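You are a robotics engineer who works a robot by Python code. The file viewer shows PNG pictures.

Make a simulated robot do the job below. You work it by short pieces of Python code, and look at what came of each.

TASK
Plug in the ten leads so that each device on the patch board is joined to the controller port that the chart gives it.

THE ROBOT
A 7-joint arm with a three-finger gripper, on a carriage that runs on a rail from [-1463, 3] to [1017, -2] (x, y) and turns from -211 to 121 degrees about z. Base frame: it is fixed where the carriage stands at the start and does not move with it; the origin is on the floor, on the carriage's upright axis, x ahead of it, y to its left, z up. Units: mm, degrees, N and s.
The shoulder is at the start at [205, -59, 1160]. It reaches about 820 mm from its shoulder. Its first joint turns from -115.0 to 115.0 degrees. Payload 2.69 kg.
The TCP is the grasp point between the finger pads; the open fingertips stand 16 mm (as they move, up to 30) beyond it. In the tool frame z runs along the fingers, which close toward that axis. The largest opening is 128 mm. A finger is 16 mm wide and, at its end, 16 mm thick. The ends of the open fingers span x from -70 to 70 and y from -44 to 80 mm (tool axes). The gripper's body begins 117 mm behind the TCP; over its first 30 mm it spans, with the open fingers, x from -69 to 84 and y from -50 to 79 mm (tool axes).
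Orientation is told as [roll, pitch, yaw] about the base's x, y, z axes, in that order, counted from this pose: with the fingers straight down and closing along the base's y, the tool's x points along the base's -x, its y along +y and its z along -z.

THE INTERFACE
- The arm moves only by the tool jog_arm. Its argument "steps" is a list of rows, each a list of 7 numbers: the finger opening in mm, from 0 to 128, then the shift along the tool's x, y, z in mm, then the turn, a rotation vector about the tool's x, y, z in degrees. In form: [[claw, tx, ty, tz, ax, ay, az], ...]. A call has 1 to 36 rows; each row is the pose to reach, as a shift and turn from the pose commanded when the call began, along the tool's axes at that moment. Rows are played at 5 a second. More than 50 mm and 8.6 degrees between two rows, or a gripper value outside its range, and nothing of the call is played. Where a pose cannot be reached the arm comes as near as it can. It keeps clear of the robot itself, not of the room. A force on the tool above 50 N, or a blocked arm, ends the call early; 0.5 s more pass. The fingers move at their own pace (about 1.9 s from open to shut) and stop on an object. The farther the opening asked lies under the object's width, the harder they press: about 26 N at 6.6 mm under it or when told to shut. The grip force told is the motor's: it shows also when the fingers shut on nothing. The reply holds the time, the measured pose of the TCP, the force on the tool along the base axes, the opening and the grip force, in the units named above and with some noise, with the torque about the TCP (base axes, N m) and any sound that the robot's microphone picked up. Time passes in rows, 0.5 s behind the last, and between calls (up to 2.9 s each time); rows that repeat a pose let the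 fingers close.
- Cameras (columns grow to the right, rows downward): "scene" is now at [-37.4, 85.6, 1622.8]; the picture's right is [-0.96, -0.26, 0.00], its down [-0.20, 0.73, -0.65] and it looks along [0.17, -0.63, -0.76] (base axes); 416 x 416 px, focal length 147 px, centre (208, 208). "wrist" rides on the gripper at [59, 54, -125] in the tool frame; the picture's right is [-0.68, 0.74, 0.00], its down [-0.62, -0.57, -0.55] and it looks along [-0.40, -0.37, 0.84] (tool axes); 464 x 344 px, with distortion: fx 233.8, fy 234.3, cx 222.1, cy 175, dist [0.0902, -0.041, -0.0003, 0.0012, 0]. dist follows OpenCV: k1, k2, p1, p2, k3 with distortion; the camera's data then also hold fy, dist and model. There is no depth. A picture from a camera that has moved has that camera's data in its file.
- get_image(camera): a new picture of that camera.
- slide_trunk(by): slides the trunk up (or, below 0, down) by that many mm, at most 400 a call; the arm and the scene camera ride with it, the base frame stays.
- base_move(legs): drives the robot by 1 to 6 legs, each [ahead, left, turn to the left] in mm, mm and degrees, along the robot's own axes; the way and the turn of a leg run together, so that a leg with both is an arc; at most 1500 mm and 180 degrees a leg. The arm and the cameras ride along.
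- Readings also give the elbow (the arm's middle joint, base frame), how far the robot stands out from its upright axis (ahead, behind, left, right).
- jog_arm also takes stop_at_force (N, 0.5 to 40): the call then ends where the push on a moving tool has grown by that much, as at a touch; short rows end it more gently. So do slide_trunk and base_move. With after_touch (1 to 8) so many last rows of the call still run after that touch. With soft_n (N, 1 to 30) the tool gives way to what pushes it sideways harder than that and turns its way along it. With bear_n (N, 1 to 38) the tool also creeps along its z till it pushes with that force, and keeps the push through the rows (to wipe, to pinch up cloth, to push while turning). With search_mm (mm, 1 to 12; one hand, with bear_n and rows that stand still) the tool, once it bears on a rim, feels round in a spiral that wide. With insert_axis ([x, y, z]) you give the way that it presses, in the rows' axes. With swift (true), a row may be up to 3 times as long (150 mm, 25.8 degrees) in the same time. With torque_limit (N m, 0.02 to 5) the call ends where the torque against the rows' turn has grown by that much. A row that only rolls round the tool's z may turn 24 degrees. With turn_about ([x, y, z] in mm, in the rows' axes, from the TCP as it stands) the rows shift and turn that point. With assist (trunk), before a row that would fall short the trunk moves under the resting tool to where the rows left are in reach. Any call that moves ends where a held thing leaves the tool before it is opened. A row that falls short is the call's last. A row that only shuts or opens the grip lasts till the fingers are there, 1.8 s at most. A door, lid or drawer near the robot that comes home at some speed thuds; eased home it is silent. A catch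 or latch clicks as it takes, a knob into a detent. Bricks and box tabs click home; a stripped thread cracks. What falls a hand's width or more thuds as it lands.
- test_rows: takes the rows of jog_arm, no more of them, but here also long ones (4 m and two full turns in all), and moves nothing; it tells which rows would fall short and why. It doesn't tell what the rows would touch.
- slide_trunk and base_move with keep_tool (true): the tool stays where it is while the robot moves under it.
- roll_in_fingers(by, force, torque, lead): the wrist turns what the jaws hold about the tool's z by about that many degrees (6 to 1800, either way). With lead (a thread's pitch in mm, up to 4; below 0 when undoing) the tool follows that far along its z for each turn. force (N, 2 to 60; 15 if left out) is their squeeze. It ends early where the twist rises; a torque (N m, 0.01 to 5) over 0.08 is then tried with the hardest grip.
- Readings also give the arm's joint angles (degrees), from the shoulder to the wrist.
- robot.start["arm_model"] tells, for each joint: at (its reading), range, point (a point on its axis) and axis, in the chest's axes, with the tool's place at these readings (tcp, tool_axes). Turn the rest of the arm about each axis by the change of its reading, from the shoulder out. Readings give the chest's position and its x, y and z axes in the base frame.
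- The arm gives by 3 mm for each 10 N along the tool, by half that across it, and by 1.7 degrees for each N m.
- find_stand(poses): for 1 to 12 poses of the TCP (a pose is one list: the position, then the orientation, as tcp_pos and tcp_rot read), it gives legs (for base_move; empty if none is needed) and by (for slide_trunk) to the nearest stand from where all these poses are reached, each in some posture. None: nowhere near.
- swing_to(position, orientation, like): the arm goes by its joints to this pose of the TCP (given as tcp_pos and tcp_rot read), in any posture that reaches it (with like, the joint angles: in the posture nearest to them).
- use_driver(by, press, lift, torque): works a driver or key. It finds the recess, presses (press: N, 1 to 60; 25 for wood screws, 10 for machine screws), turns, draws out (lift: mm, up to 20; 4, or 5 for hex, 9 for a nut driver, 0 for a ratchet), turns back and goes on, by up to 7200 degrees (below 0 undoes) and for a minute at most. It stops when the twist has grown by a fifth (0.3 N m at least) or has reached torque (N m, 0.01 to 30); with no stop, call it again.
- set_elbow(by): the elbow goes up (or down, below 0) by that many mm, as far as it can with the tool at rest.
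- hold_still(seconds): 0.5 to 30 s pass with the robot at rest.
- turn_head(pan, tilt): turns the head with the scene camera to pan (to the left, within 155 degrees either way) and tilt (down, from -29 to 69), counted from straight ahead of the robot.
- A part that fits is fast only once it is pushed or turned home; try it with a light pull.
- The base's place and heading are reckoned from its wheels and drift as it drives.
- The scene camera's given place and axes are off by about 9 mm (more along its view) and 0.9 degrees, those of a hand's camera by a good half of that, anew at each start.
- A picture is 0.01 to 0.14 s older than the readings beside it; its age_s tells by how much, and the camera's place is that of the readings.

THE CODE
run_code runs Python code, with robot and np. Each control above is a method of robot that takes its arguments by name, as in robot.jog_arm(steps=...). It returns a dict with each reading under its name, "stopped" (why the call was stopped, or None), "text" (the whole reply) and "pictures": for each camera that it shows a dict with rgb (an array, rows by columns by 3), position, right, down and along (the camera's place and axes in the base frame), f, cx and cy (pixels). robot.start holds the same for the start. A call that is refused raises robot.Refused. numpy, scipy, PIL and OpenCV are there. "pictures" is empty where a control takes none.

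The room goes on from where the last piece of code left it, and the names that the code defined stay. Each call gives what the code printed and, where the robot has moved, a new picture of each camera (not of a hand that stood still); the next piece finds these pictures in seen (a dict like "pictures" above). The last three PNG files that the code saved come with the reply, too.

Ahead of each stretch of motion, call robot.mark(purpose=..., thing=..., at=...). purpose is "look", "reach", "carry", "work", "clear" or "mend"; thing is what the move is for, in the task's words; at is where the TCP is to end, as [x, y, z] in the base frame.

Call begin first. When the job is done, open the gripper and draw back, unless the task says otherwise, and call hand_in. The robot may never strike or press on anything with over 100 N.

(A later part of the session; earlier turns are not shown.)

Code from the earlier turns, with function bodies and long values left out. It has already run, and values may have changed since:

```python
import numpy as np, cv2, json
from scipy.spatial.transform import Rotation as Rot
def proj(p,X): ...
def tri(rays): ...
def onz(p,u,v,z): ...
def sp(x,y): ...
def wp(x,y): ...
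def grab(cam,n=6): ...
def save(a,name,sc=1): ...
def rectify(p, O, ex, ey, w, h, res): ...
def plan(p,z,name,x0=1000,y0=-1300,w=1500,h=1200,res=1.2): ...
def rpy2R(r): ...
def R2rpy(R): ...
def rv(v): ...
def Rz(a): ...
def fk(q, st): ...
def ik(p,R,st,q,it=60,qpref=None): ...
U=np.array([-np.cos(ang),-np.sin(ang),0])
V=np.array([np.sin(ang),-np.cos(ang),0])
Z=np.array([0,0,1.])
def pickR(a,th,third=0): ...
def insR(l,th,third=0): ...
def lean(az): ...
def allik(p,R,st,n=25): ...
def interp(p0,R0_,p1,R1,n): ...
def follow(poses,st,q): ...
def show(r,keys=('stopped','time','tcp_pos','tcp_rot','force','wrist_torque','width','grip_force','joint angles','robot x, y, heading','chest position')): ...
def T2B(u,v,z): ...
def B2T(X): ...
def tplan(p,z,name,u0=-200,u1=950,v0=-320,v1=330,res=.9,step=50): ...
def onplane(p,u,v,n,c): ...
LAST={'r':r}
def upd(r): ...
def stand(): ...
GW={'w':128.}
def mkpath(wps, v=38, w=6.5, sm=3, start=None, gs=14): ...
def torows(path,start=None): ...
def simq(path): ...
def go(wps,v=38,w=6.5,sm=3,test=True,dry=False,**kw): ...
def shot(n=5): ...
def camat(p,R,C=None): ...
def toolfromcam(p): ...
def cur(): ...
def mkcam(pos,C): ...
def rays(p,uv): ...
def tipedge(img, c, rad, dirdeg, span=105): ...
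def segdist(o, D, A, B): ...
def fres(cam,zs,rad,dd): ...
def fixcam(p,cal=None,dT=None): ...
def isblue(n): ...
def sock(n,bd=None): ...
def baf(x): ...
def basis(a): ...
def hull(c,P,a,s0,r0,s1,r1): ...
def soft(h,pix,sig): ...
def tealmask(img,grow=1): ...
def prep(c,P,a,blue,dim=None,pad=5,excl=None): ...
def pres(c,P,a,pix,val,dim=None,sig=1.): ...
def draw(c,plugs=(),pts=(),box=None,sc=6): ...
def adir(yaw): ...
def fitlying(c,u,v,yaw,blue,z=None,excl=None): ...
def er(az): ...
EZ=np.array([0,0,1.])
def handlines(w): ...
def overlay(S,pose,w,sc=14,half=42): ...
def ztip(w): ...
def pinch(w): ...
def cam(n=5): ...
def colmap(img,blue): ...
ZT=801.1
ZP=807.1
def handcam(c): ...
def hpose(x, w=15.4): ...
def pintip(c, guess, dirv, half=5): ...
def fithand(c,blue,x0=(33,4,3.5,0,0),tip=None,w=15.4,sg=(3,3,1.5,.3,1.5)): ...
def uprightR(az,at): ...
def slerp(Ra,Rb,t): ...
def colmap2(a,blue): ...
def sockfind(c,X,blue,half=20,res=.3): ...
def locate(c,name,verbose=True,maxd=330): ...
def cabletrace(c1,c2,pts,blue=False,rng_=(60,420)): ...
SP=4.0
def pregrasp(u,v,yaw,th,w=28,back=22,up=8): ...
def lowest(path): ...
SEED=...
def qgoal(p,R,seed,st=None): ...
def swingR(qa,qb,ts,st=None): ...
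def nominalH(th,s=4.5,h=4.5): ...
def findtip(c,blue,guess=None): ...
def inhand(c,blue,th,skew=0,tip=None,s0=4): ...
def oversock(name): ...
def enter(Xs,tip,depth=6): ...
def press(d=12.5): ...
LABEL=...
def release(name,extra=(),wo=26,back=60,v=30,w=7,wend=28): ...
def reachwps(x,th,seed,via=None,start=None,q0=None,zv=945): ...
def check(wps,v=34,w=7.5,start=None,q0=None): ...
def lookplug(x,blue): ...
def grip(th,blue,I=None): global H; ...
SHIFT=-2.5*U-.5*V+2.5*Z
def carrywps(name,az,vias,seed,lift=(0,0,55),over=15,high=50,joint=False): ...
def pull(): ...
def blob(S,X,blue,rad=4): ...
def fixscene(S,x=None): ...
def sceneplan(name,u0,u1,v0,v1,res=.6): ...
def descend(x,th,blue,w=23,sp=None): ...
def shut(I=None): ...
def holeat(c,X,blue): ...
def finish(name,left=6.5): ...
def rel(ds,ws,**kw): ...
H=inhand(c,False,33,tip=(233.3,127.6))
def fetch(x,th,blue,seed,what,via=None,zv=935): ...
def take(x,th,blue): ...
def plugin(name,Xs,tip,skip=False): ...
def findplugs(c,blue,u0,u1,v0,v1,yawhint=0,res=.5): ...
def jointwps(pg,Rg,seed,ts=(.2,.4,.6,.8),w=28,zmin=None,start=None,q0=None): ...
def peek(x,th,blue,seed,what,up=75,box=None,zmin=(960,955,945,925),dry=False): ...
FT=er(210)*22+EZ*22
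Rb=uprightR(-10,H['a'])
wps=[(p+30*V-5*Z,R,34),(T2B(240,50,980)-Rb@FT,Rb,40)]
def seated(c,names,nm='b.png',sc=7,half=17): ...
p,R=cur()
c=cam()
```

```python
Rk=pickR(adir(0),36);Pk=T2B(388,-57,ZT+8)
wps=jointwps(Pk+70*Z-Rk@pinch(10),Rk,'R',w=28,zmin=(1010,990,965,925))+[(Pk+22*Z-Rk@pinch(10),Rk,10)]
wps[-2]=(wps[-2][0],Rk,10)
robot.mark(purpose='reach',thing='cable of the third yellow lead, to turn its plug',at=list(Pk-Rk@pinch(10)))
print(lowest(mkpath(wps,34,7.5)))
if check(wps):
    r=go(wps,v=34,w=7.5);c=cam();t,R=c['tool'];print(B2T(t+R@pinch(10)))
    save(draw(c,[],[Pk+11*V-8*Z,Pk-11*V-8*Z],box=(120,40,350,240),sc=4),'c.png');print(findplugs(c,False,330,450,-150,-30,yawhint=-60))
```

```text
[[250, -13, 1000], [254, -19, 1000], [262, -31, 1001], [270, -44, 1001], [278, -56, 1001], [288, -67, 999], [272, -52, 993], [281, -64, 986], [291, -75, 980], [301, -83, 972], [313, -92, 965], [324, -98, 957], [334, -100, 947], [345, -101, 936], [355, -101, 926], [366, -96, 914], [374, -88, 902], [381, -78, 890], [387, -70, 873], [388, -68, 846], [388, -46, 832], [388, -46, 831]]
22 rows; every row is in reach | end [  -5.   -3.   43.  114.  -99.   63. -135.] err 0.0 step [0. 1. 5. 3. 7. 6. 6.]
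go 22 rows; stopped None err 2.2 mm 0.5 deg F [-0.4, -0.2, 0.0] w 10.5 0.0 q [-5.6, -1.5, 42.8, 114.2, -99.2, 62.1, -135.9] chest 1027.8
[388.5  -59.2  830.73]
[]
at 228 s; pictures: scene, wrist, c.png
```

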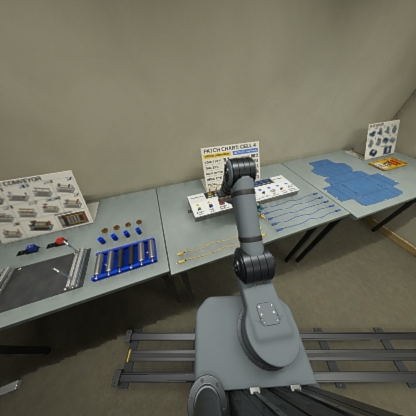

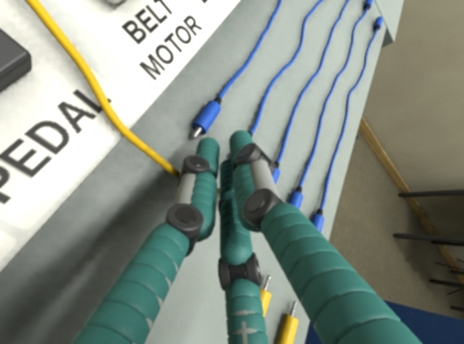

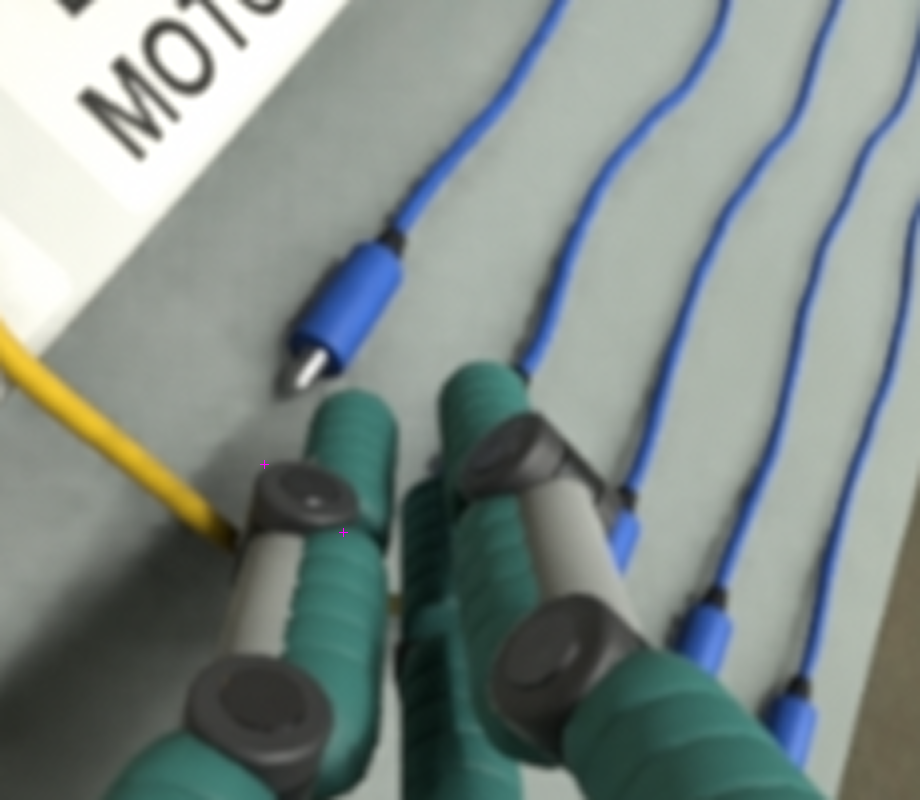

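```python
r=rel([-Z*z+V*min(1.5,z/5) for z in (4.5,9,13.5,17,19.5,21.5,23.5,25.5)],10,stop_at_force=3)
robot.mark(purpose='work',thing='cable of the third yellow lead, to turn its plug',at=list(cur()[0]-80*U-30*V))
D=-80*U-30*V
r=rel([D*f+Z*1.0 for f in (.02,.08,.18,.3,.44,.58,.72,.84,.93,.98,1)]+[D+Z*8+4*U,D+Z*22+6*U,D+Z*34+4*U,D+Z*40],[10]*12+[16,24,28])
c=cam();L=findplugs(c,False,280,450,-150,-20,yawhint=-20);print(L);save(c['rgb'],'c.png',2)
```

```text
rel 8 stopped in row 8: F [0.8, -0.1, 1.4] w 10.5 0.0 
 rel 15 None F [-0.4, 0.1, 0.4] w 27.8 0.0 
[]
at 234 s; pictures: scene, wrist, c.png
```

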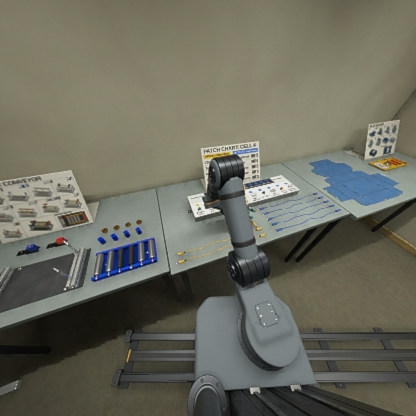

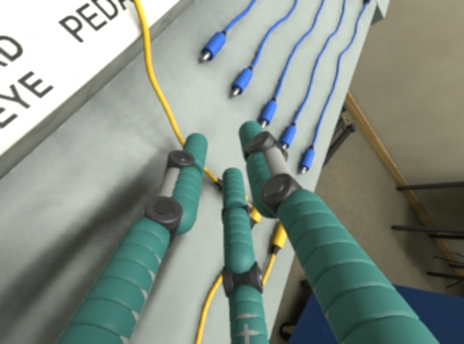

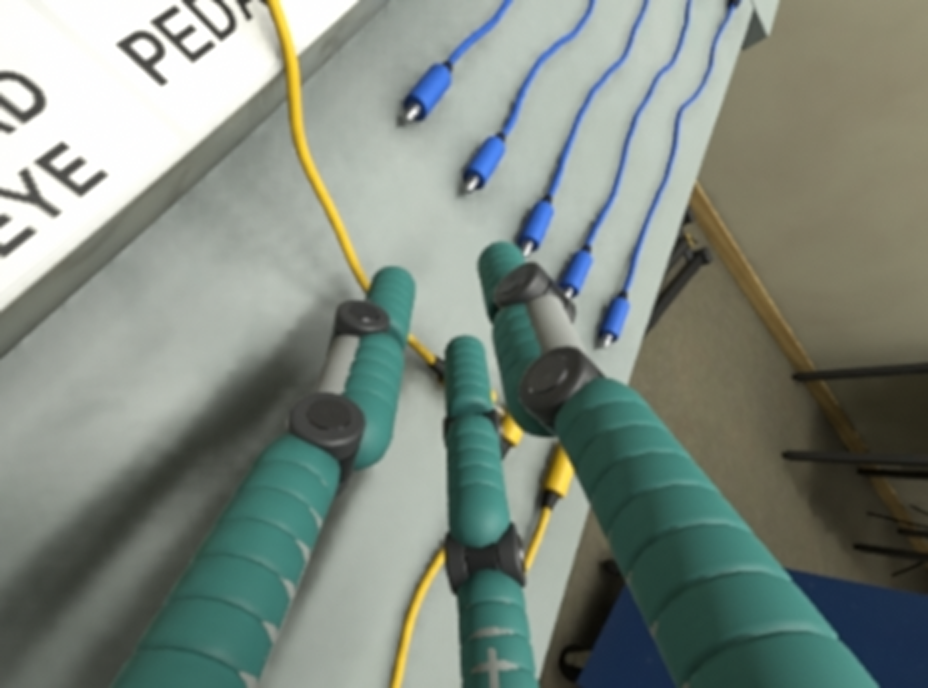

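```python
a1=tplan(c,ZP,None,240,440,-240,0,res=.45,step=20);Sx=fixscene(grab('scene',12));a2=tplan(Sx,ZP,None,240,440,-240,0,res=.45,step=20);save(np.hstack([a1,a2]),'c.png')
def scan(u,v,yaws,ths,st=None,seed='R'):
    for th in ths:
        q=np.array(SEED[seed],float);out=[]
        for yaw in yaws:
            pp,Rp=pregrasp(u,v,yaw,th,back=0,up=0);q,e=ik(pp,Rp,st or stand(),q,it=100);out.append((int(yaw),q[[0,3,4,5,6]].round().astype(int).tolist(),round(e)))
        print(th,out)
scan(328,-128,[-30,-50,-65,-75,-85],[33,38,43])
scan(328,-128,[-30,-50,-65,-75,-85],[33,38],st=stand()[:3]+(1130,))
```

```text
33 [(-30, [-10, 99, -78, 85, -141], 0), (-50, [-9, 71, -75, 108, -158], 0), (-65, [-2, 49, -82, 132, -172], 4), (-75, [10, 44, -82, 141, -172], 20), (-85, [13, 40, -82, 148, -172], 33)]
38 [(-30, [-8, 102, -75, 79, -142], 0), (-50, [-7, 77, -70, 101, -155], 0), (-65, [-5, 54, -75, 124, -167], 0), (-75, [8, 43, -79, 139, -172], 8), (-85, [11, 39, -79, 146, -172], 20)]
43 [(-30, [-7, 104, -71, 74, -143], 0), (-50, [-6, 81, -65, 95, -153], 0), (-65, [-4, 62, -67, 113, -161], 0), (-75, [-1, 48, -72, 129, -168], 0), (-85, [10, 38, -77, 144, -172], 6)]
33 [(-30, [-9, 91, -79, 78, -131], 0), (-50, [-8, 61, -73, 102, -151], 0), (-65, [-2, 29, -82, 132, -172], 4), (-75, [10, 24, -81, 141, -172], 21), (-85, [13, 21, -81, 147, -172], 34)]
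38 [(-30, [-8, 95, -76, 72, -129], 0), (-50, [-7, 69, -67, 93, -146], 0), (-65, [-4, 42, -71, 117, -161], 0), (-75, [7, 24, -78, 138, -172], 8), (-85, [10, 20, -79, 145, -172], 21)]
at 234 s; pictures: c.png
```

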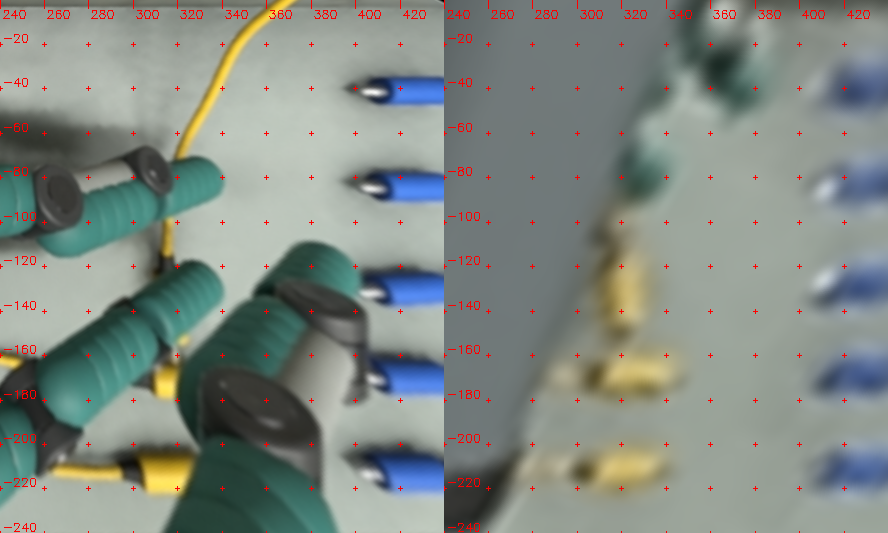

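```python
x=np.array([316,-122,-87.]);pp,Rp=pregrasp(*x,53,back=22,up=6);p,R=cur()
Rm=pickR(adir(-40),50)
wps=[(T2B(308,-100,848)-Rm@pinch(28),Rm,28),(pp,Rp,28)]
robot.mark(purpose='mend',thing='right plug of the third yellow lead, to turn it within reach',at=list(pregrasp(*x,53,back=0,up=0)[0]))
print(lowest(mkpath(wps,34,7.5)))
if check(wps):
    r=go(wps,v=34,w=7.5);x,e=lookplug(x,False)
```

```text
[[306, -70, 844], [305, -109, 844], [304, -111, 844], [302, -112, 845], [300, -113, 846], [298, -114, 847], [296, -115, 847], [295, -115, 846], [295, -115, 843], [295, -115, 841], [295, -115, 839], [295, -115, 836], [296, -114, 834], [296, -114, 833], [335, -112, 833]]
15 rows; every row is in reach | end [  -1.    7.   63.   47.  -63.  130. -163.] err 0.0 step [2. 2. 3. 7. 7. 7. 6.]
go 15 rows; stopped None err 4.0 mm 0.2 deg F [0.8, 0.7, 0.1] w 27.8 0.1 q [0.8, 5.4, 64.3, 44.2, -65.0, 132.8, -164.5] chest 1027.8
plug [ 314.27 -119.84  -83.98] 0.13 pinch [ 314.26 -109.19  833.82]
at 237 s; pictures: scene, wrist, a.png
```

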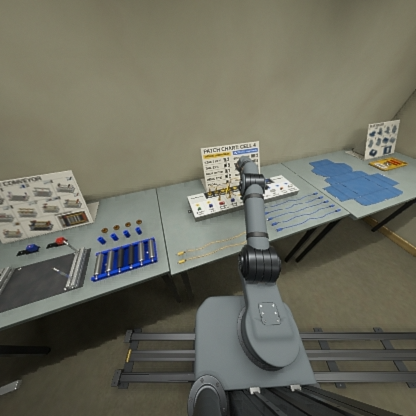

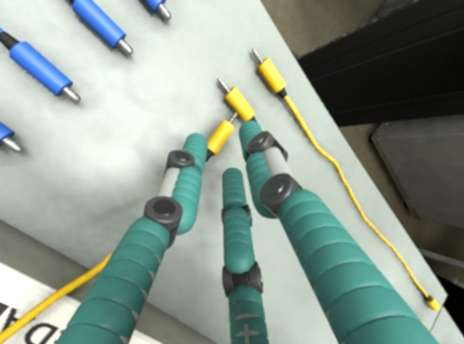

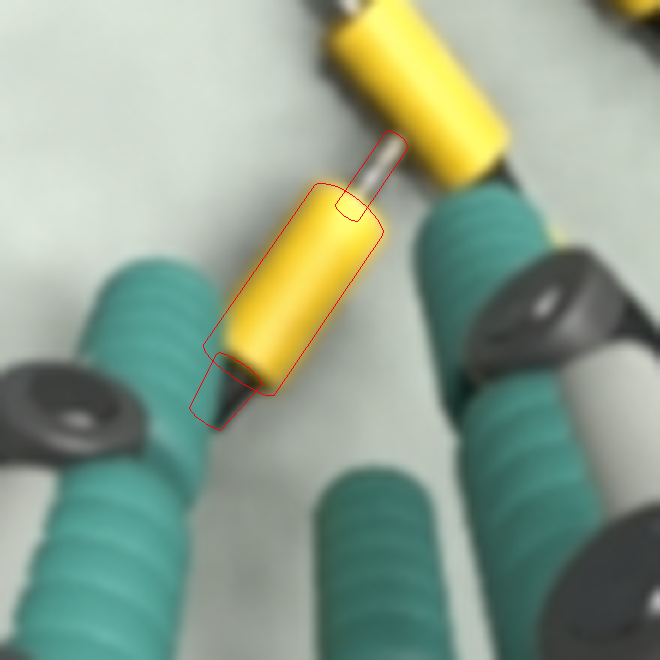

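```python
I=descend(x,53,False,sp=4.5)
if I['ok']:
    r=shut();p,R=cur();P0=p+R@pinch(15.5)
    Ra=pickR(adir(-55),45);Rb=pickR(adir(-25),34);P1=T2B(322,-116,P0[2]+6);P2=T2B(335,-116,P0[2]+1.5)
    wps=[(P1-Ra@pinch(15.5),Ra,6),(P2+3*Z-Rb@pinch(15.5),Rb,6),(P2-Rb@pinch(15.5),Rb,6)]
    if check(wps,25,6):
        r=go(wps,v=25,w=6);c1=cam()
        r=rel([0*Z,0*Z,0*Z],[23,23,23]);c=cam();t,R=c['tool'];Pn=t+R@pinch(23)
        x,e=fitlying(c,331,-114,-30,False);print(x,e,B2T(Pn))
        save(np.hstack([draw(c1,box=(180,100,280,200),sc=5),draw(c,[(T2B(x[0],x[1],ZP),adir(x[2]))],box=(180,100,280,200),sc=5)]),'a.png')
```

```text
touch: stopped in row 9: F [0.8, -0.1, 1.1] {'s': 5.73, 'lat': 0.51, 'dyaw': 2.8, 'z': 809.77, 'e': 0.14}
 rel 3 None F [0.3, 0.1, 1.6] w 15.6 23.9 
14 rows; every row is in reach | end [ -13.    2.   52.  101.  -81.   80. -141.] err 0.1 step [1. 1. 1. 6. 3. 5. 4.]
go 14 rows; stopped None err 2.0 mm 0.6 deg F [0.3, -0.2, 0.2] w 15.6 23.4 q [-11.4, 0.0, 52.0, 101.3, -81.1, 80.3, -140.1] chest 1027.9
 rel 3 None F [-0.5, 1.0, 2.0] w 22.2 0.1 
[ 332.48 -108.67  -55.23] 0.12850137964726832 [ 334.55 -114.09  809.64]
at 251 s; pictures: scene, wrist, b.png, a.png
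```

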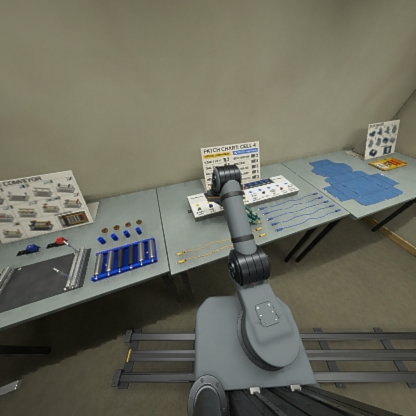

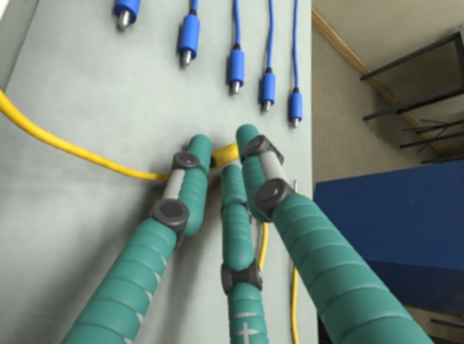

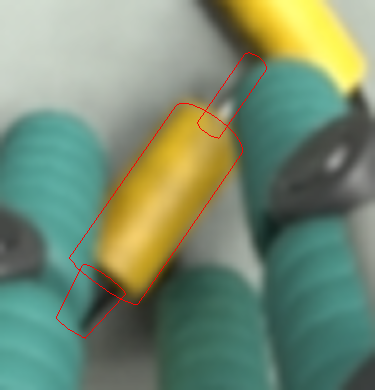

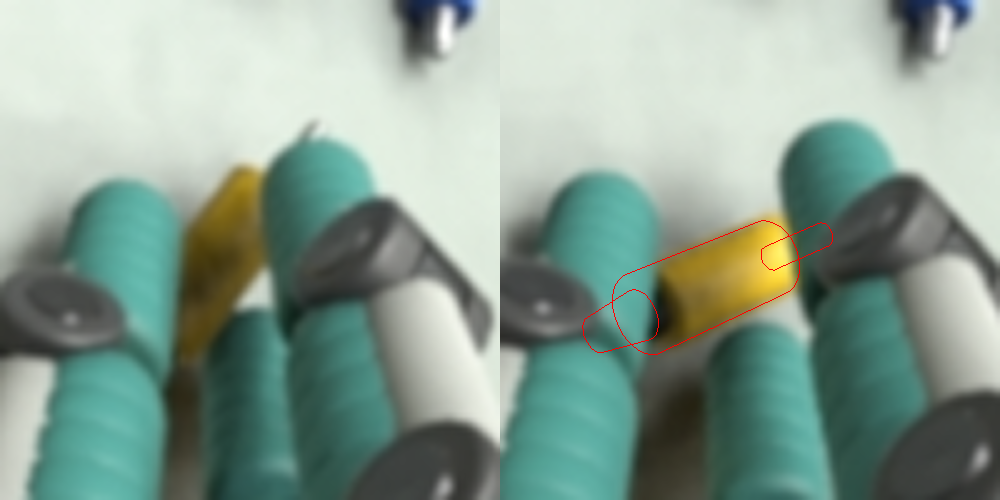

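```python
for g in [(335,-116,-55),(336,-118,-60)]: print(fitlying(c,*g,False))
print([B2T(t+R@(er(az)*(22.2/2+8)+EZ*ztip(22.2))).round(1) for az in (90,-30,210)])
tplan(c,ZP,'c.png',280,400,-170,-20,res=.22,step=10)
```

```text
(array([ 332.48, -108.67,  -55.23]), 0.12850138111297318)
(array([ 332.48, -108.67,  -55.23]), 0.12850138203833675)
[array([ 349.1, -120.8,  833.6]), array([341.5, -99.1, 809.9]), array([ 327.7, -129.2,  809.8])]
at 251 s; pictures: c.png
```

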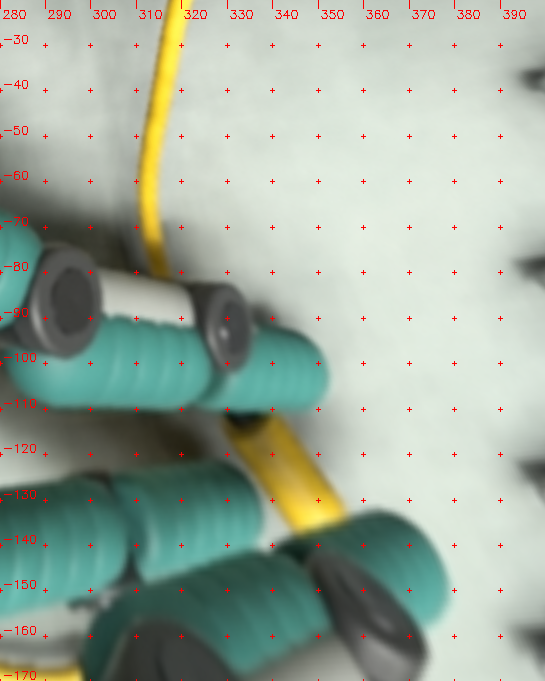

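```python
x=np.array([336,-114,-56.]);pp,Rp=pregrasp(*x,36,w=27,back=4,up=5)
robot.mark(purpose='reach',thing='right plug of the third yellow lead',at=list(pregrasp(*x,36,back=0,up=0)[0]))
wps=[(pp,Rp,27)]
if check(wps,20,5):
    r=go(wps,v=20,w=5);x,e=lookplug(x,False)
    if e<.14 and abs(x[2]+56)<8: print(take(x,36,False))
```

```text
10 rows; every row is in reach | end [  -8.    4.   68.   55.  -78.  120. -170.] err 0.1 step [1. 1. 3. 7. 2. 7. 4.]
go 10 rows; stopped None err 3.2 mm 0.3 deg F [0.7, -0.5, 0.4] w 26.3 0.0 q [-7.2, 4.1, 68.1, 55.8, -77.9, 119.7, -169.1] chest 1027.8
plug [ 341.07 -116.39  -68.91] 0.09 pinch [ 338.38 -116.64  814.9 ]
at 253 s; pictures: scene, wrist, a.png
```

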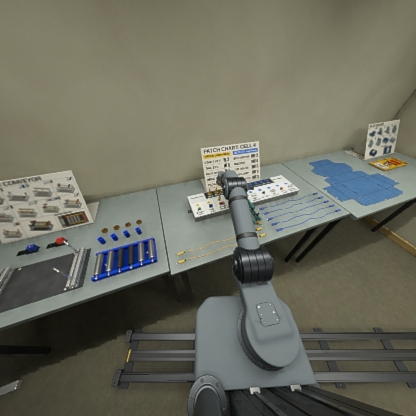

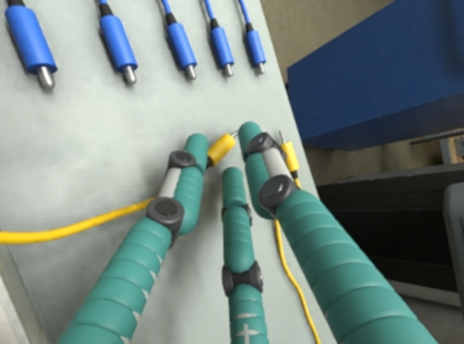

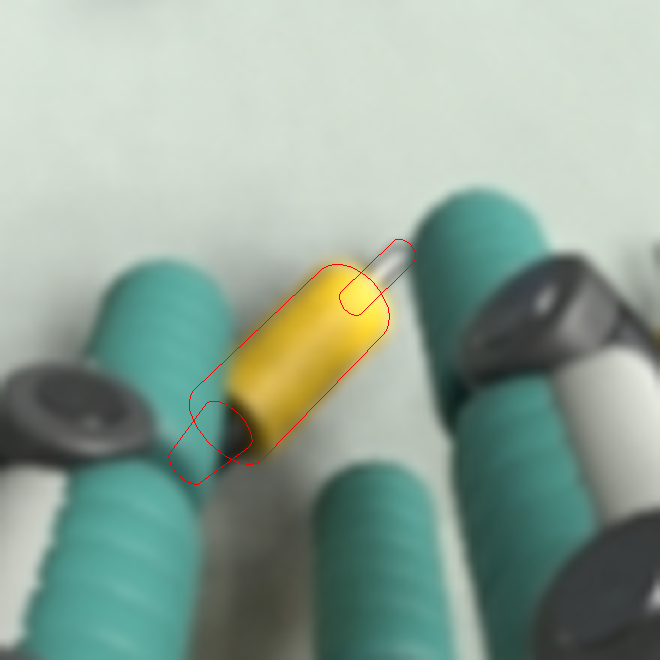

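```python
def descend(x,th,blue,w=23,sp=None,skew=0):
    sp=SP if sp is None else sp
    a=adir(x[2]);Rp=pickR(adir(x[2]+skew),th);G=T2B(x[0],x[1],ZT+8)+sp*a
    p,R=cur();P0=p+R@pinch(w);P1=G+min(5,P0[2]-G[2]-1)*Z-2*a
    n=max(3,int(np.ceil(np.linalg.norm(P1-P0)/5)),int(np.degrees(np.linalg.norm(Rot.from_matrix(Rp@R.T).as_rotvec()))/3)+2);path=[]
    for k in range(1,n+1):
        Rk=slerp(R,Rp,min(1,k/(n-1)));f=k/n;fh=min(1,f*1.5)
        lat=np.cross(Z,a);d=P1-P0;Pk=P0+(d@lat)*lat*fh+(d-(d@lat)*lat)*f
        path.append((Pk-Rk@pinch(w),Rk,w if k>n-2 else GW['w']))
    for dz in (2.5,.5,-1.5,-3.5,-5.5,-7,-8.5): path.append((G+dz*Z-Rp@pinch(w),Rp,w))
    rows=torows(path,(p,R));tt=robot.test_rows(steps=rows)['text']
    if 'every row' not in tt: print(tt[:200]);return {'ok':False}
    r=upd(robot.jog_arm(steps=rows,stop_at_force=3.5));GW['w']=w
    c=cam();t,R=c['tool'];Pn=t+R@pinch(r['width']);zz=Pn[2]-3.2
    x2,e=fitlying(c,*x,blue,z=zz);a2=adir(x2[2]);d=Pn-T2B(x2[0],x2[1],zz)
    ta=R[:,2]*[1,1,0];ta/=np.linalg.norm(ta)
    info=dict(s=d@a2,lat=d@np.cross(Z,a2),dyaw=np.degrees(np.arcsin(np.cross(ta,a2)[2])),z=Pn[2],e=e)
    print('touch:',str(r['stopped'])[:17],'F',r['force'],{k:round(float(v),2) for k,v in info.items()},r['joint angles'])
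    save(draw(c,[(T2B(x2[0],x2[1],zz),a2)],box=(190,112,265,190),sc=5),'b.png')
    info['a']=a2;info['ok']=bool(r['stopped']) and e<.16 and abs(info['lat'])<3 and abs(info['dyaw']+skew)<6 and -1<info['s']<10 and abs(Pn[2]-ZT-8.5)<3.5
    return info
for th,sk in ((39,5),(41,4),(41,0),(43,2)): print(th,sk,qgoal(*pregrasp(x[0],x[1],x[2]+sk,th,back=0,up=0),LAST['r']['joint angles']))
I=descend(x,41,False,sp=3.5,skew=4)
if I['ok']:
    r=shut(I);c=cam();print(findtip(c,False,(237,126)));save(draw(c,box=(205,112,260,172),sc=9),'a.png')
```

```text
39 5 (array([   1.02,   -2.9 ,   70.86,   47.78,  -77.32,  127.55, -172.  ]), np.float64(0.39649206951311217))
41 4 (array([  -4.88,    5.73,   69.34,   49.24,  -74.89,  123.9 , -170.89]), np.float64(0.0040389972660726725))
41 0 (array([   2.65,   -2.97,   71.11,   44.93,  -76.13,  130.28, -172.  ]), np.float64(2.7775220815001154))
43 2 (array([  -4.54,    6.47,   68.33,   49.58,  -72.62,  122.99, -169.78]), np.float64(0.06458843184693756))
touch: stopped in row 9: F [1.0, -0.1, 0.9] {'s': 2.6, 'lat': 0.03, 'dyaw': -2.67, 'z': 809.39, 'e': 0.1} [-0.9, 0.3, 70.5, 47.5, -75.7, 126.3, -171.6]
 rel 3 None F [0.2, -0.7, 0.5] w 15.8 22.7 
(array([239.75, 128.  ]), np.float64(4.116359464477217), np.float64(-102.91172055759428))
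at 262 s; pictures: scene, wrist, b.png, a.png
```

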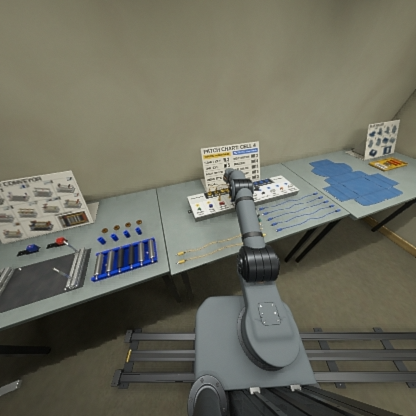

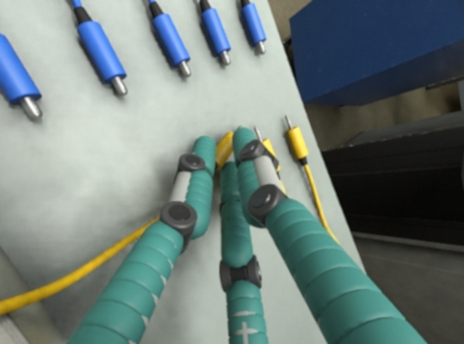

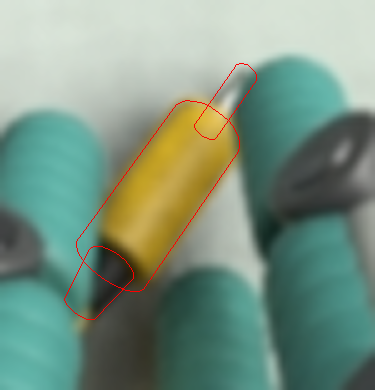

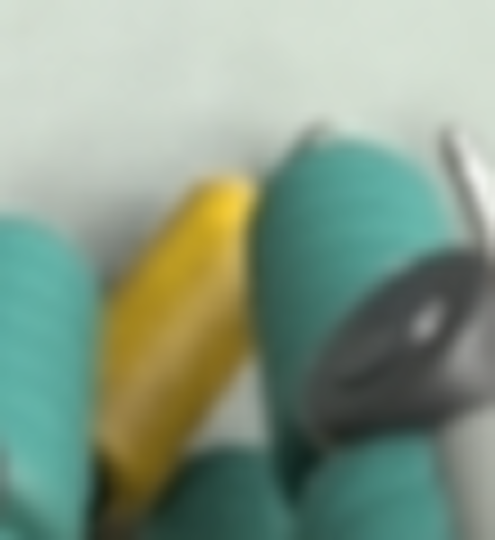

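```python
H=inhand(c,False,41,skew=-2.7,tip=(240.2,127.3),s0=3)
def carryJ(name,az,seed,vias,ts,over=18,high=50):
    # orientation by joint interpolation, the pin's tip through the vias
    p,R=cur();Ri=uprightR(az,H['a']);Xs=sock(name)+SHIFT
    qg,e=qgoal(Xs+high*Z-Ri@H['tip'],Ri,seed);assert e<1,('socket out of reach',qg,e)
    Rs=swingR(LAST['r']['joint angles'],qg,ts)
    wps=[(T2B(*P)-Rk@H['tip'],Rk,6) for P,Rk in zip(vias,Rs)]+[(Xs+high*Z-Ri@H['tip'],Ri,6),(Xs+over*Z-Ri@H['tip'],Ri,6)]
    robot.mark(purpose='carry',thing=('blue' if isblue(name) else 'yellow')+' lead, to '+LABEL[name],at=list(Xs-Ri@H['tip']))
    return wps
def tippath(wps,v=34,w=7): return [B2T(p_+R_@H['tip']).round().astype(int).tolist() for p_,R_,g in mkpath(wps,v,w)][::2]
p,R=cur();print(B2T(p+R@H['tip']))
wps=carryJ('D5',-58,[-5,0,40,85,-45,50,-25],[(358,-150,845),(355,-110,885),(348,-40,910),(340,40,905)],[.15,.4,.68,.92])
print(tippath(wps),lowest(mkpath(wps,34,7))[:8]);check(wps,34,7)
```

```text
in hand [240.2 127.3] 0 0 [41.86  3.14  3.84 -0.17 -3.78] [-2.56 13.4  51.12]
[ 353.57 -154.84  807.  ]
[[354, -155, 808], [356, -152, 826], [357, -144, 850], [356, -127, 867], [355, -109, 884], [352, -84, 893], [349, -57, 903], [346, -27, 908], [343, 8, 906], [339, 46, 904], [335, 87, 881], [334, 89, 866]] [[332, -126, 813], [333, -125, 819], [335, -123, 831], [337, -121, 845], [337, -115, 856], [337, -107, 866], [336, -98, 876], [336, -90, 886]]
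23 rows; every row is in reach | end [ -4.  -7.  36.  93. -71.  49.  -8.] err 0.0 step [ 1.  1.  5.  7.  2.  5. 10.]
at 265 s; pictures: scene, wrist
```

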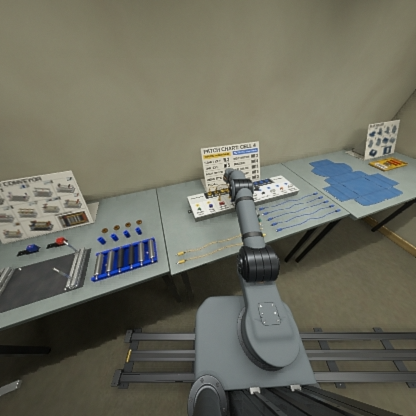

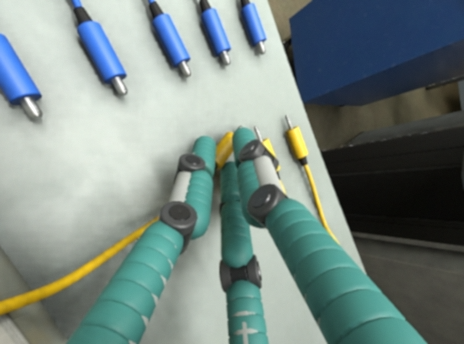

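```python
r=go(wps,v=34,w=7);c,Xs,tip=oversock('D5')
```

```text
go 23 rows; stopped None err 3.7 mm 0.4 deg F [0.6, -0.2, 0.6] w 15.8 22.5 q [-3.3, -6.9, 36.3, 92.2, -70.0, 49.5, -9.2] chest 1030.1
sockets [('D6', [-0.5, 1.7]), ('D7', [0.7, 1.8]), ('D5', [-1.7, 2.0])] shift [-3.2  0.2  2. ]
hole [333.74  89.23 847.31] True tip [336.57  90.73 867.32] axis [ 0.01  0.   -1.  ]
at 273 s; pictures: scene, wrist, b.png
```

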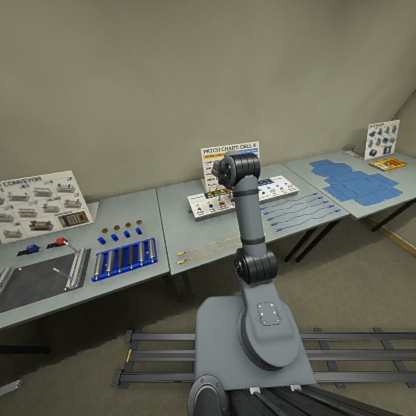

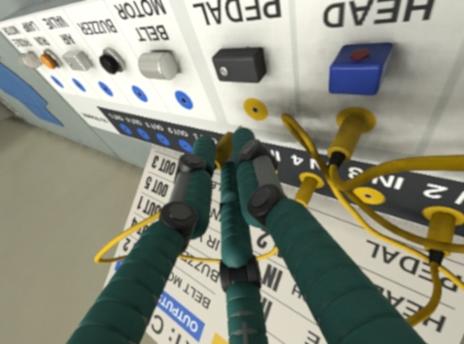

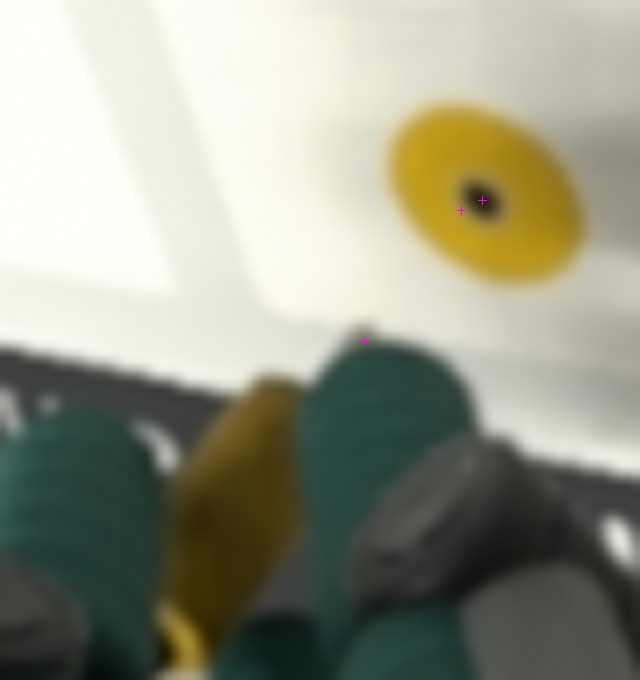

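```python
ok=plugin('D5',Xs,tip)
if ok:
    p,R=cur();r=release('D5',[(p-130*R[:,2]+10*Z-15*V,R,28)]);c=cam();save(c['rgb'],'b.png',2)
```

```text
rel 4 None F [-0.1, 0.1, -0.1] w 15.8 22.6 
second look: off [-0.2 -0.8 -4.5] True
 rel 7 None F [-0.2, 0.9, 3.4] w 15.8 22.6 
depth 1.7 moved [-0.2 -1.2 -8.7]
 rel 6 None F [0.3, 1.2, 13.5] w 15.8 23.1 snap
 rel 4 None F [1.8, -0.1, -7.9] w 15.8 23.0 
holds
released 10 None [0.3, 0.6, 0.2] None [-9.7, -10.4, 18.7, 102.7, -67.9, 62.3, -14.1]
at 285 s; pictures: scene, wrist, a.png, b.png
```

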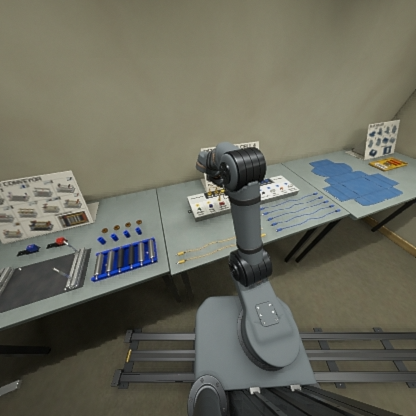

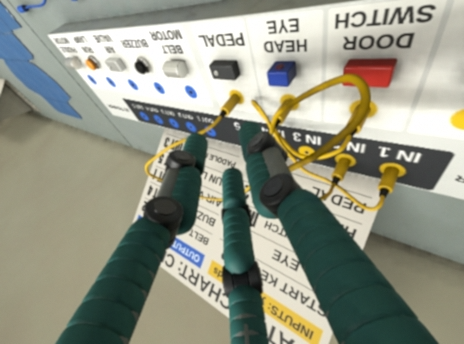

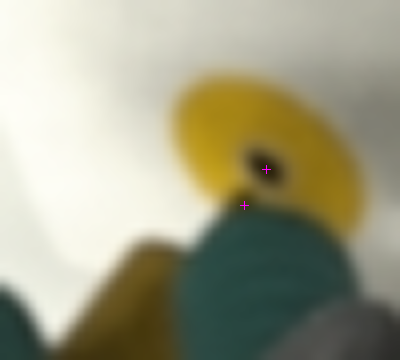

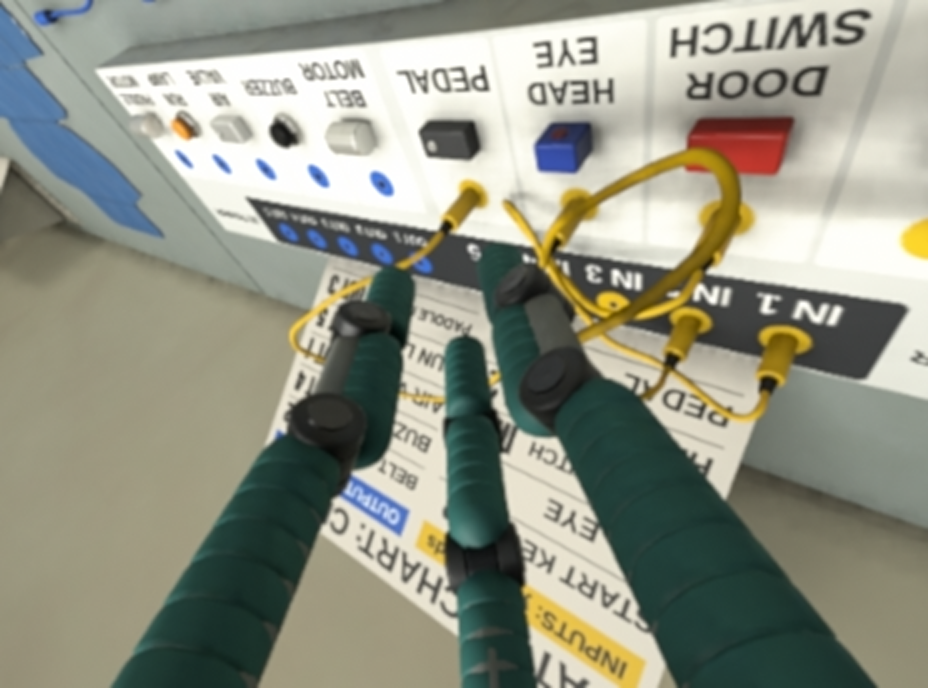

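```python
def fetch(x,th,blue,seed,what,out=None,zmin=(975,960,935,900),ts=(.25,.45,.65,.83),dry=False):
    x=np.array(x,float);pp,Rp=pregrasp(*x,th);p,R=cur();pre=[];q0=None;start=None
    if out is not None:
        start=(p+out,R);q0,e=ik(*start,stand(),LAST['r']['joint angles']);pre=[(p+out,R,28)]
    wps=pre+jointwps(pp+38*Z-10*Rp[:,2],Rp,seed,ts=ts,zmin=zmin,start=start,q0=q0)+[(pp,Rp,28)]
    robot.mark(purpose='reach',thing=what,at=list(pregrasp(*x,th,back=0,up=0)[0]))
    if not check(wps) or dry: print(lowest(mkpath(wps,34,7.5))[::2]);return False
    r=go(wps,v=34,w=7.5)
    if r['stopped']: return False
    x2,e=lookplug(x,blue);LAST['x']=x2
    if e>.14 or np.linalg.norm(x2[:2]-x[:2])>14 or abs(x2[2]-x[2])>14: print('CHECK FIT');return False
    return take(x2,th,blue)
ok=fetch([-102,-165,180],32,False,'L','left plug of the fourth yellow lead',out=-85*V+15*Z)
if ok:
    wps=carrywps('D2',-65,[((-20,-100,875),.45),((75,15,905),.92)],[-20,0,40,90,-45,60,-10],lift=(20,12,45),over=18,high=45)
    if check(wps,34,7):
        r=go(wps,v=34,w=7);c,Xs,tip=oversock('D2')
```

```text
23 rows; every row is in reach | end [  -6.    6.   39.  141.   54.   68. -109.] err 0.1 step [ 1.  2.  6.  7. 10.  7. 10.]
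go 23 rows; stopped None err 2.8 mm 0.3 deg F [-0.9, 0.6, 0.0] w 27.6 0.0 q [-4.7, 4.9, 38.7, 140.8, 53.3, 68.6, -108.3] chest 1030.9
plug [-103.54 -164.82  179.4 ] 0.08 pinch [ -86.82 -163.33  830.95]
touch: stopped in row 10 F [0.3, -0.9, 1.2] {'s': 4.08, 'lat': -1.0, 'dyaw': -2.56, 'z': 810.46, 'e': 0.09} [-8.4, 6.4, 43.4, 142.4, 61.0, 66.4, -114.6]
 rel 3 None F [-0.1, 0.8, 2.4] w 15.1 23.4 
in hand [232.   128.25] 5.32 -67 [32.1   3.51  4.71  0.    0.03] [ 0.02  7.36 54.5 ]
21 rows; every row is in reach | end [-27.  -0.  37.  83. -56.  67. -13.] err 0.0 step [ 3.  2.  7.  6.  9.  3. 10.]
go 21 rows; stopped None err 1.6 mm 0.2 deg F [-0.6, 0.4, -1.2] w 15.1 23.1 q [-26.9, 0.3, 36.5, 83.9, -55.9, 66.0, -13.0] chest 1030.9
sockets [('D1', [-2.2, 1.9]), ('D2', [-0.8, 2.1])] shift [-2.5  0.1  2.6]
hole [118.52  91.09 847.83] True tip [118.61  92.04 866.32] axis [-0. -0. -1.]
at 306 s; pictures: scene, wrist, a.png, b.png
```

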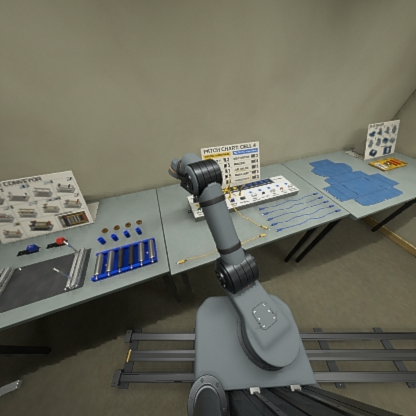

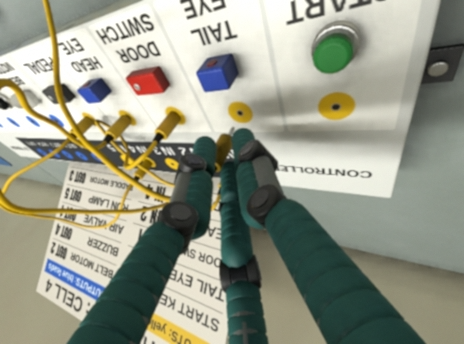

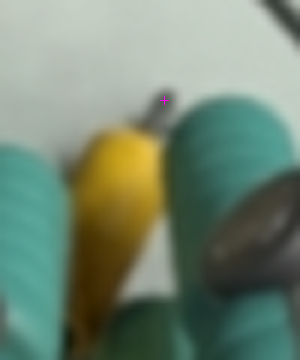

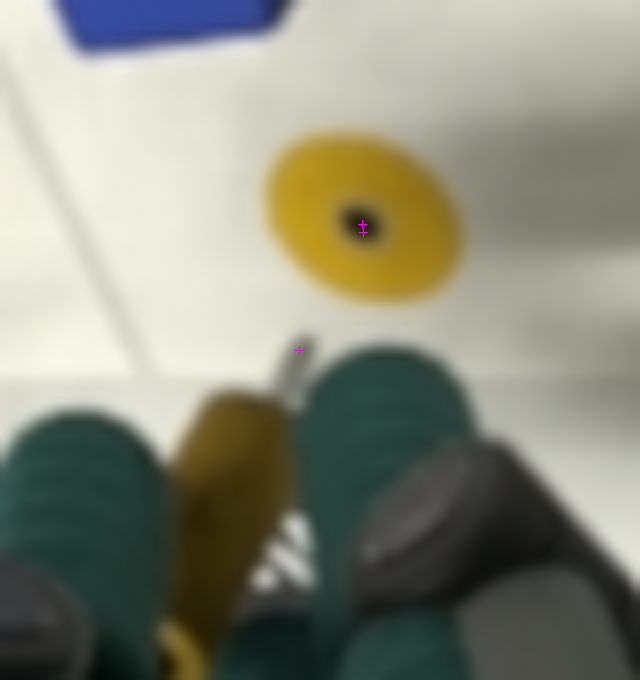

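```python
ok=plugin('D2',Xs,tip)
if ok:
    p,R=cur();r=release('D2',[(p-105*R[:,2]+10*Z-15*V,R,28)]);Sx=sceneplan('c.png',150,470,-270,0,.6);print(B2T(onz(Sx,*blob(Sx,T2B(325,-172,ZP),False),ZP)))
```

```text
rel 3 None F [-0.6, 0.0, -0.1] w 15.1 23.4 
second look: off [ 0.3  0.6 -5.2] True
 rel 7 None F [-0.9, -1.0, 3.0] w 15.1 22.8 
depth 0.6 moved [ 1.8  1.5 -9.8]
 rel 6 None F [1.1, 0.4, 18.4] w 15.1 23.6 snap
 rel 4 None F [1.1, 0.7, -7.6] w 15.1 22.6 
holds
released 9 None [-0.3, 0.2, 0.6] None [-31.3, -2.0, 26.0, 84.2, -57.5, 80.3, -19.2]
[ 360.84 -169.86  807.1 ]
at 317 s; pictures: scene, wrist, a.png, c.png
```

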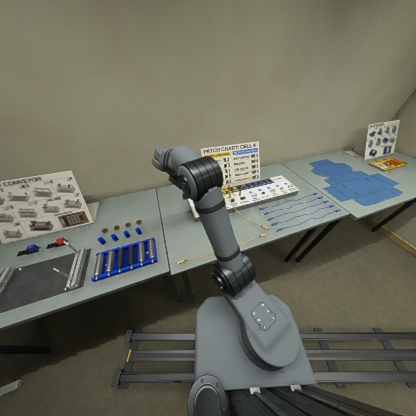

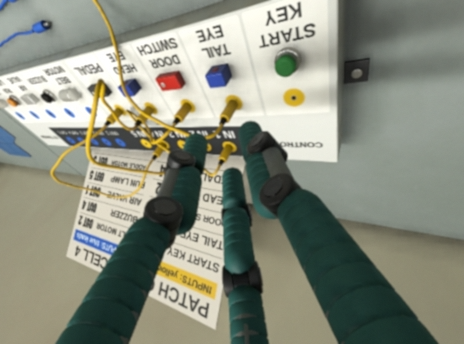

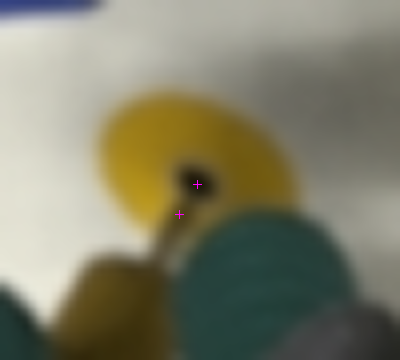

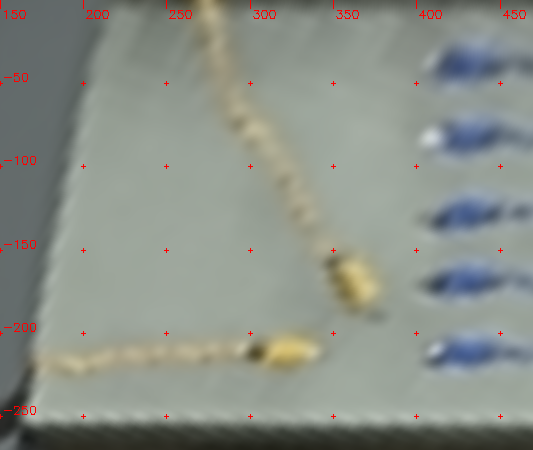

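```python
import inspect
def plugin(name,Xs,tip,skip=False):
    robot.mark(purpose='work',thing='plug into '+LABEL[name],at=list(cur()[0]+Xs-tip-11*Z))
    if not skip:
        dl=(Xs-tip)*[1,1,0];h=tip[2]-Xs[2]-6;n=max(2,int(np.ceil(h/4.5)))
        r=rel([dl*min(1,k/max(1,n-1))-Z*h*k/n for k in range(1,n+1)],6,stop_at_force=7)
        if r['stopped']: print('BLOCKED');return False
    c=cam();t,R=c['tool'];X2,sh,ok=locate(c,name,False);tp=t+R@H['tip']
    if not sh.any(): X2=Xs
    if not ok:
        X3,dark=holeat(c,X2,isblue(name));print('dot',(B2T(X3)-B2T(X2)).round(1),round(dark,2))
        if dark>.3: X2=X3
    d=X2-tp;print('second look: off',(B2T(X2)-B2T(tp)).round(1),ok)
    h=-d[2];dl=d*[1,1,0];LAST['look']=draw(c,[],[X2,tp],box=(210,102,260,147),sc=8)
    if np.linalg.norm(dl)>3.5 or not 2<h<12: print('ODD');save(LAST['look'],'a.png');return False
    zs=[h*.3,h*.55]+list(np.arange(h-1.5,h+5.6,1.75))
    r=rel([dl*min(1,k/1.5)-Z*z for k,z in enumerate(zs,1)],6,stop_at_force=7)
    c=cam(2);t,R=c['tool'];tq=t+R@H['tip'];dep=tp[2]-tq[2]-h
    print('depth',round(dep,1),'moved',(B2T(tq)-B2T(tp)).round(1))
    if dep<1.8 or r['stopped'] and dep<4:
        print('NOT IN');save(np.hstack([LAST['look'],draw(c,[],[tq],box=(210,107,260,152),sc=8)]),'b.png');return False
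    return finish(name,max(0,11.5-dep))
def pull():
    F=LAST['r']['force'][2];d=max(F,0)/1.85+2.2
    r=rel([Z*d*.55,Z*d,Z*d,Z*d],6)
    if min(r['force'][2],r['mean force'][2])>-1.2 and not r.get('heard'): r=rel([Z*2,Z*2,Z*2],6)
    return r
ok=fetch([350,-159,-52],36,False,'R','right plug of the fourth yellow lead',out=-80*V+10*Z,zmin=(965,955,935,900))
```

```text
25 rows; every row is in reach | end [  -7.    3.   57.   79.  -72.  104. -156.] err 0.0 step [ 2.  1.  6.  8.  2.  4. 10.]
go 25 rows; stopped None err 5.0 mm 0.5 deg F [0.0, -0.3, -0.4] w 27.6 0.1 q [-5.9, 2.4, 56.8, 79.0, -71.8, 103.9, -156.0] chest 1030.7
plug [ 349.82 -162.12  -52.53] 0.12 pinch [ 339.2  -152.73  830.13]
touch: stopped in row 8: F [0.3, -0.2, 0.7] {'s': 4.9, 'lat': -0.48, 'dyaw': -0.95, 'z': 809.79, 'e': 0.1} [-4.9, 2.9, 58.0, 82.3, -71.0, 98.3, -150.7]
 rel 3 None F [0.0, -0.1, 2.5] w 15.4 23.7 
in hand [235.   128.75] 2.87 -43 [36.7   5.1   3.95 -0.16 -1.  ] [-0.77  9.54 51.46]
at 331 s; pictures: scene, wrist, b.png, a.png
```

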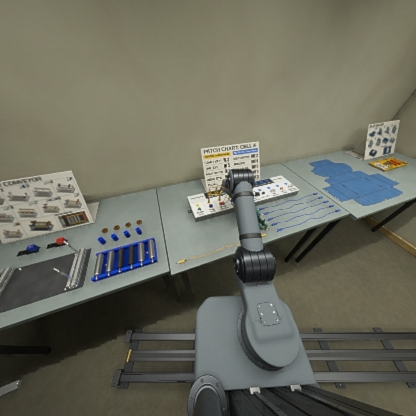

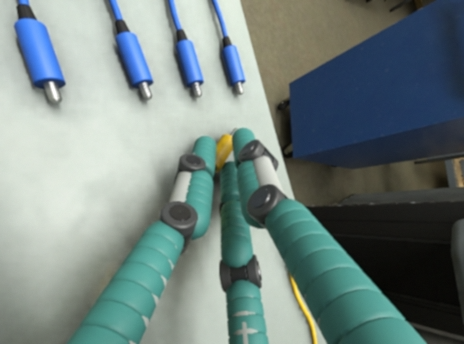

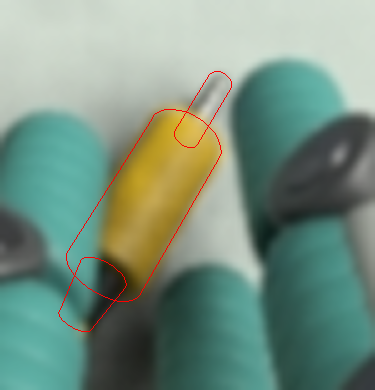

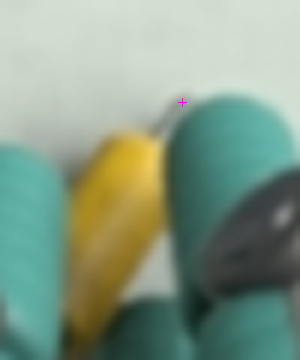

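```python
H=inhand(cam(1),False,36,tip=(234.6,128.3),s0=4.5)
wps=carryJ('IN5',-22,[0,0,42,80,-15,38,-85],[(362,-175,850),(335,-90,915),(308,20,955),(308,100,945),(328,145,915)],[.12,.45,.8,1,1],over=18,high=45)
if check(wps,34,7):
    r=go(wps,v=34,w=7);c,Xs,tip=oversock('IN5')
```

```text
in hand [234.6 128.3] 0 0 [36.53  4.78  4.18 -0.1  -0.62] [-0.48  9.45 51.91]
22 rows; every row is in reach | end [  -6.   13.   39.   83.   -5.   25. -100.] err 0.0 step [1. 1. 7. 6. 5. 9. 5.]
go 22 rows; stopped None err 4.4 mm 0.2 deg F [0.0, 0.3, 0.8] w 15.4 23.6 q [-4.6, 10.8, 39.2, 82.4, -6.2, 25.6, -98.0] chest 1030.7
sockets [('OUT1', [-2.2, 3.6]), ('OUT2', [-1.2, 3.7])] shift [-3.1  1.6  1.9]
hole [337.53 167.42 847.2 ] False tip [335.78 168.81 866.49] axis [-0.  0. -1.]
at 339 s; pictures: scene, wrist, b.png
```

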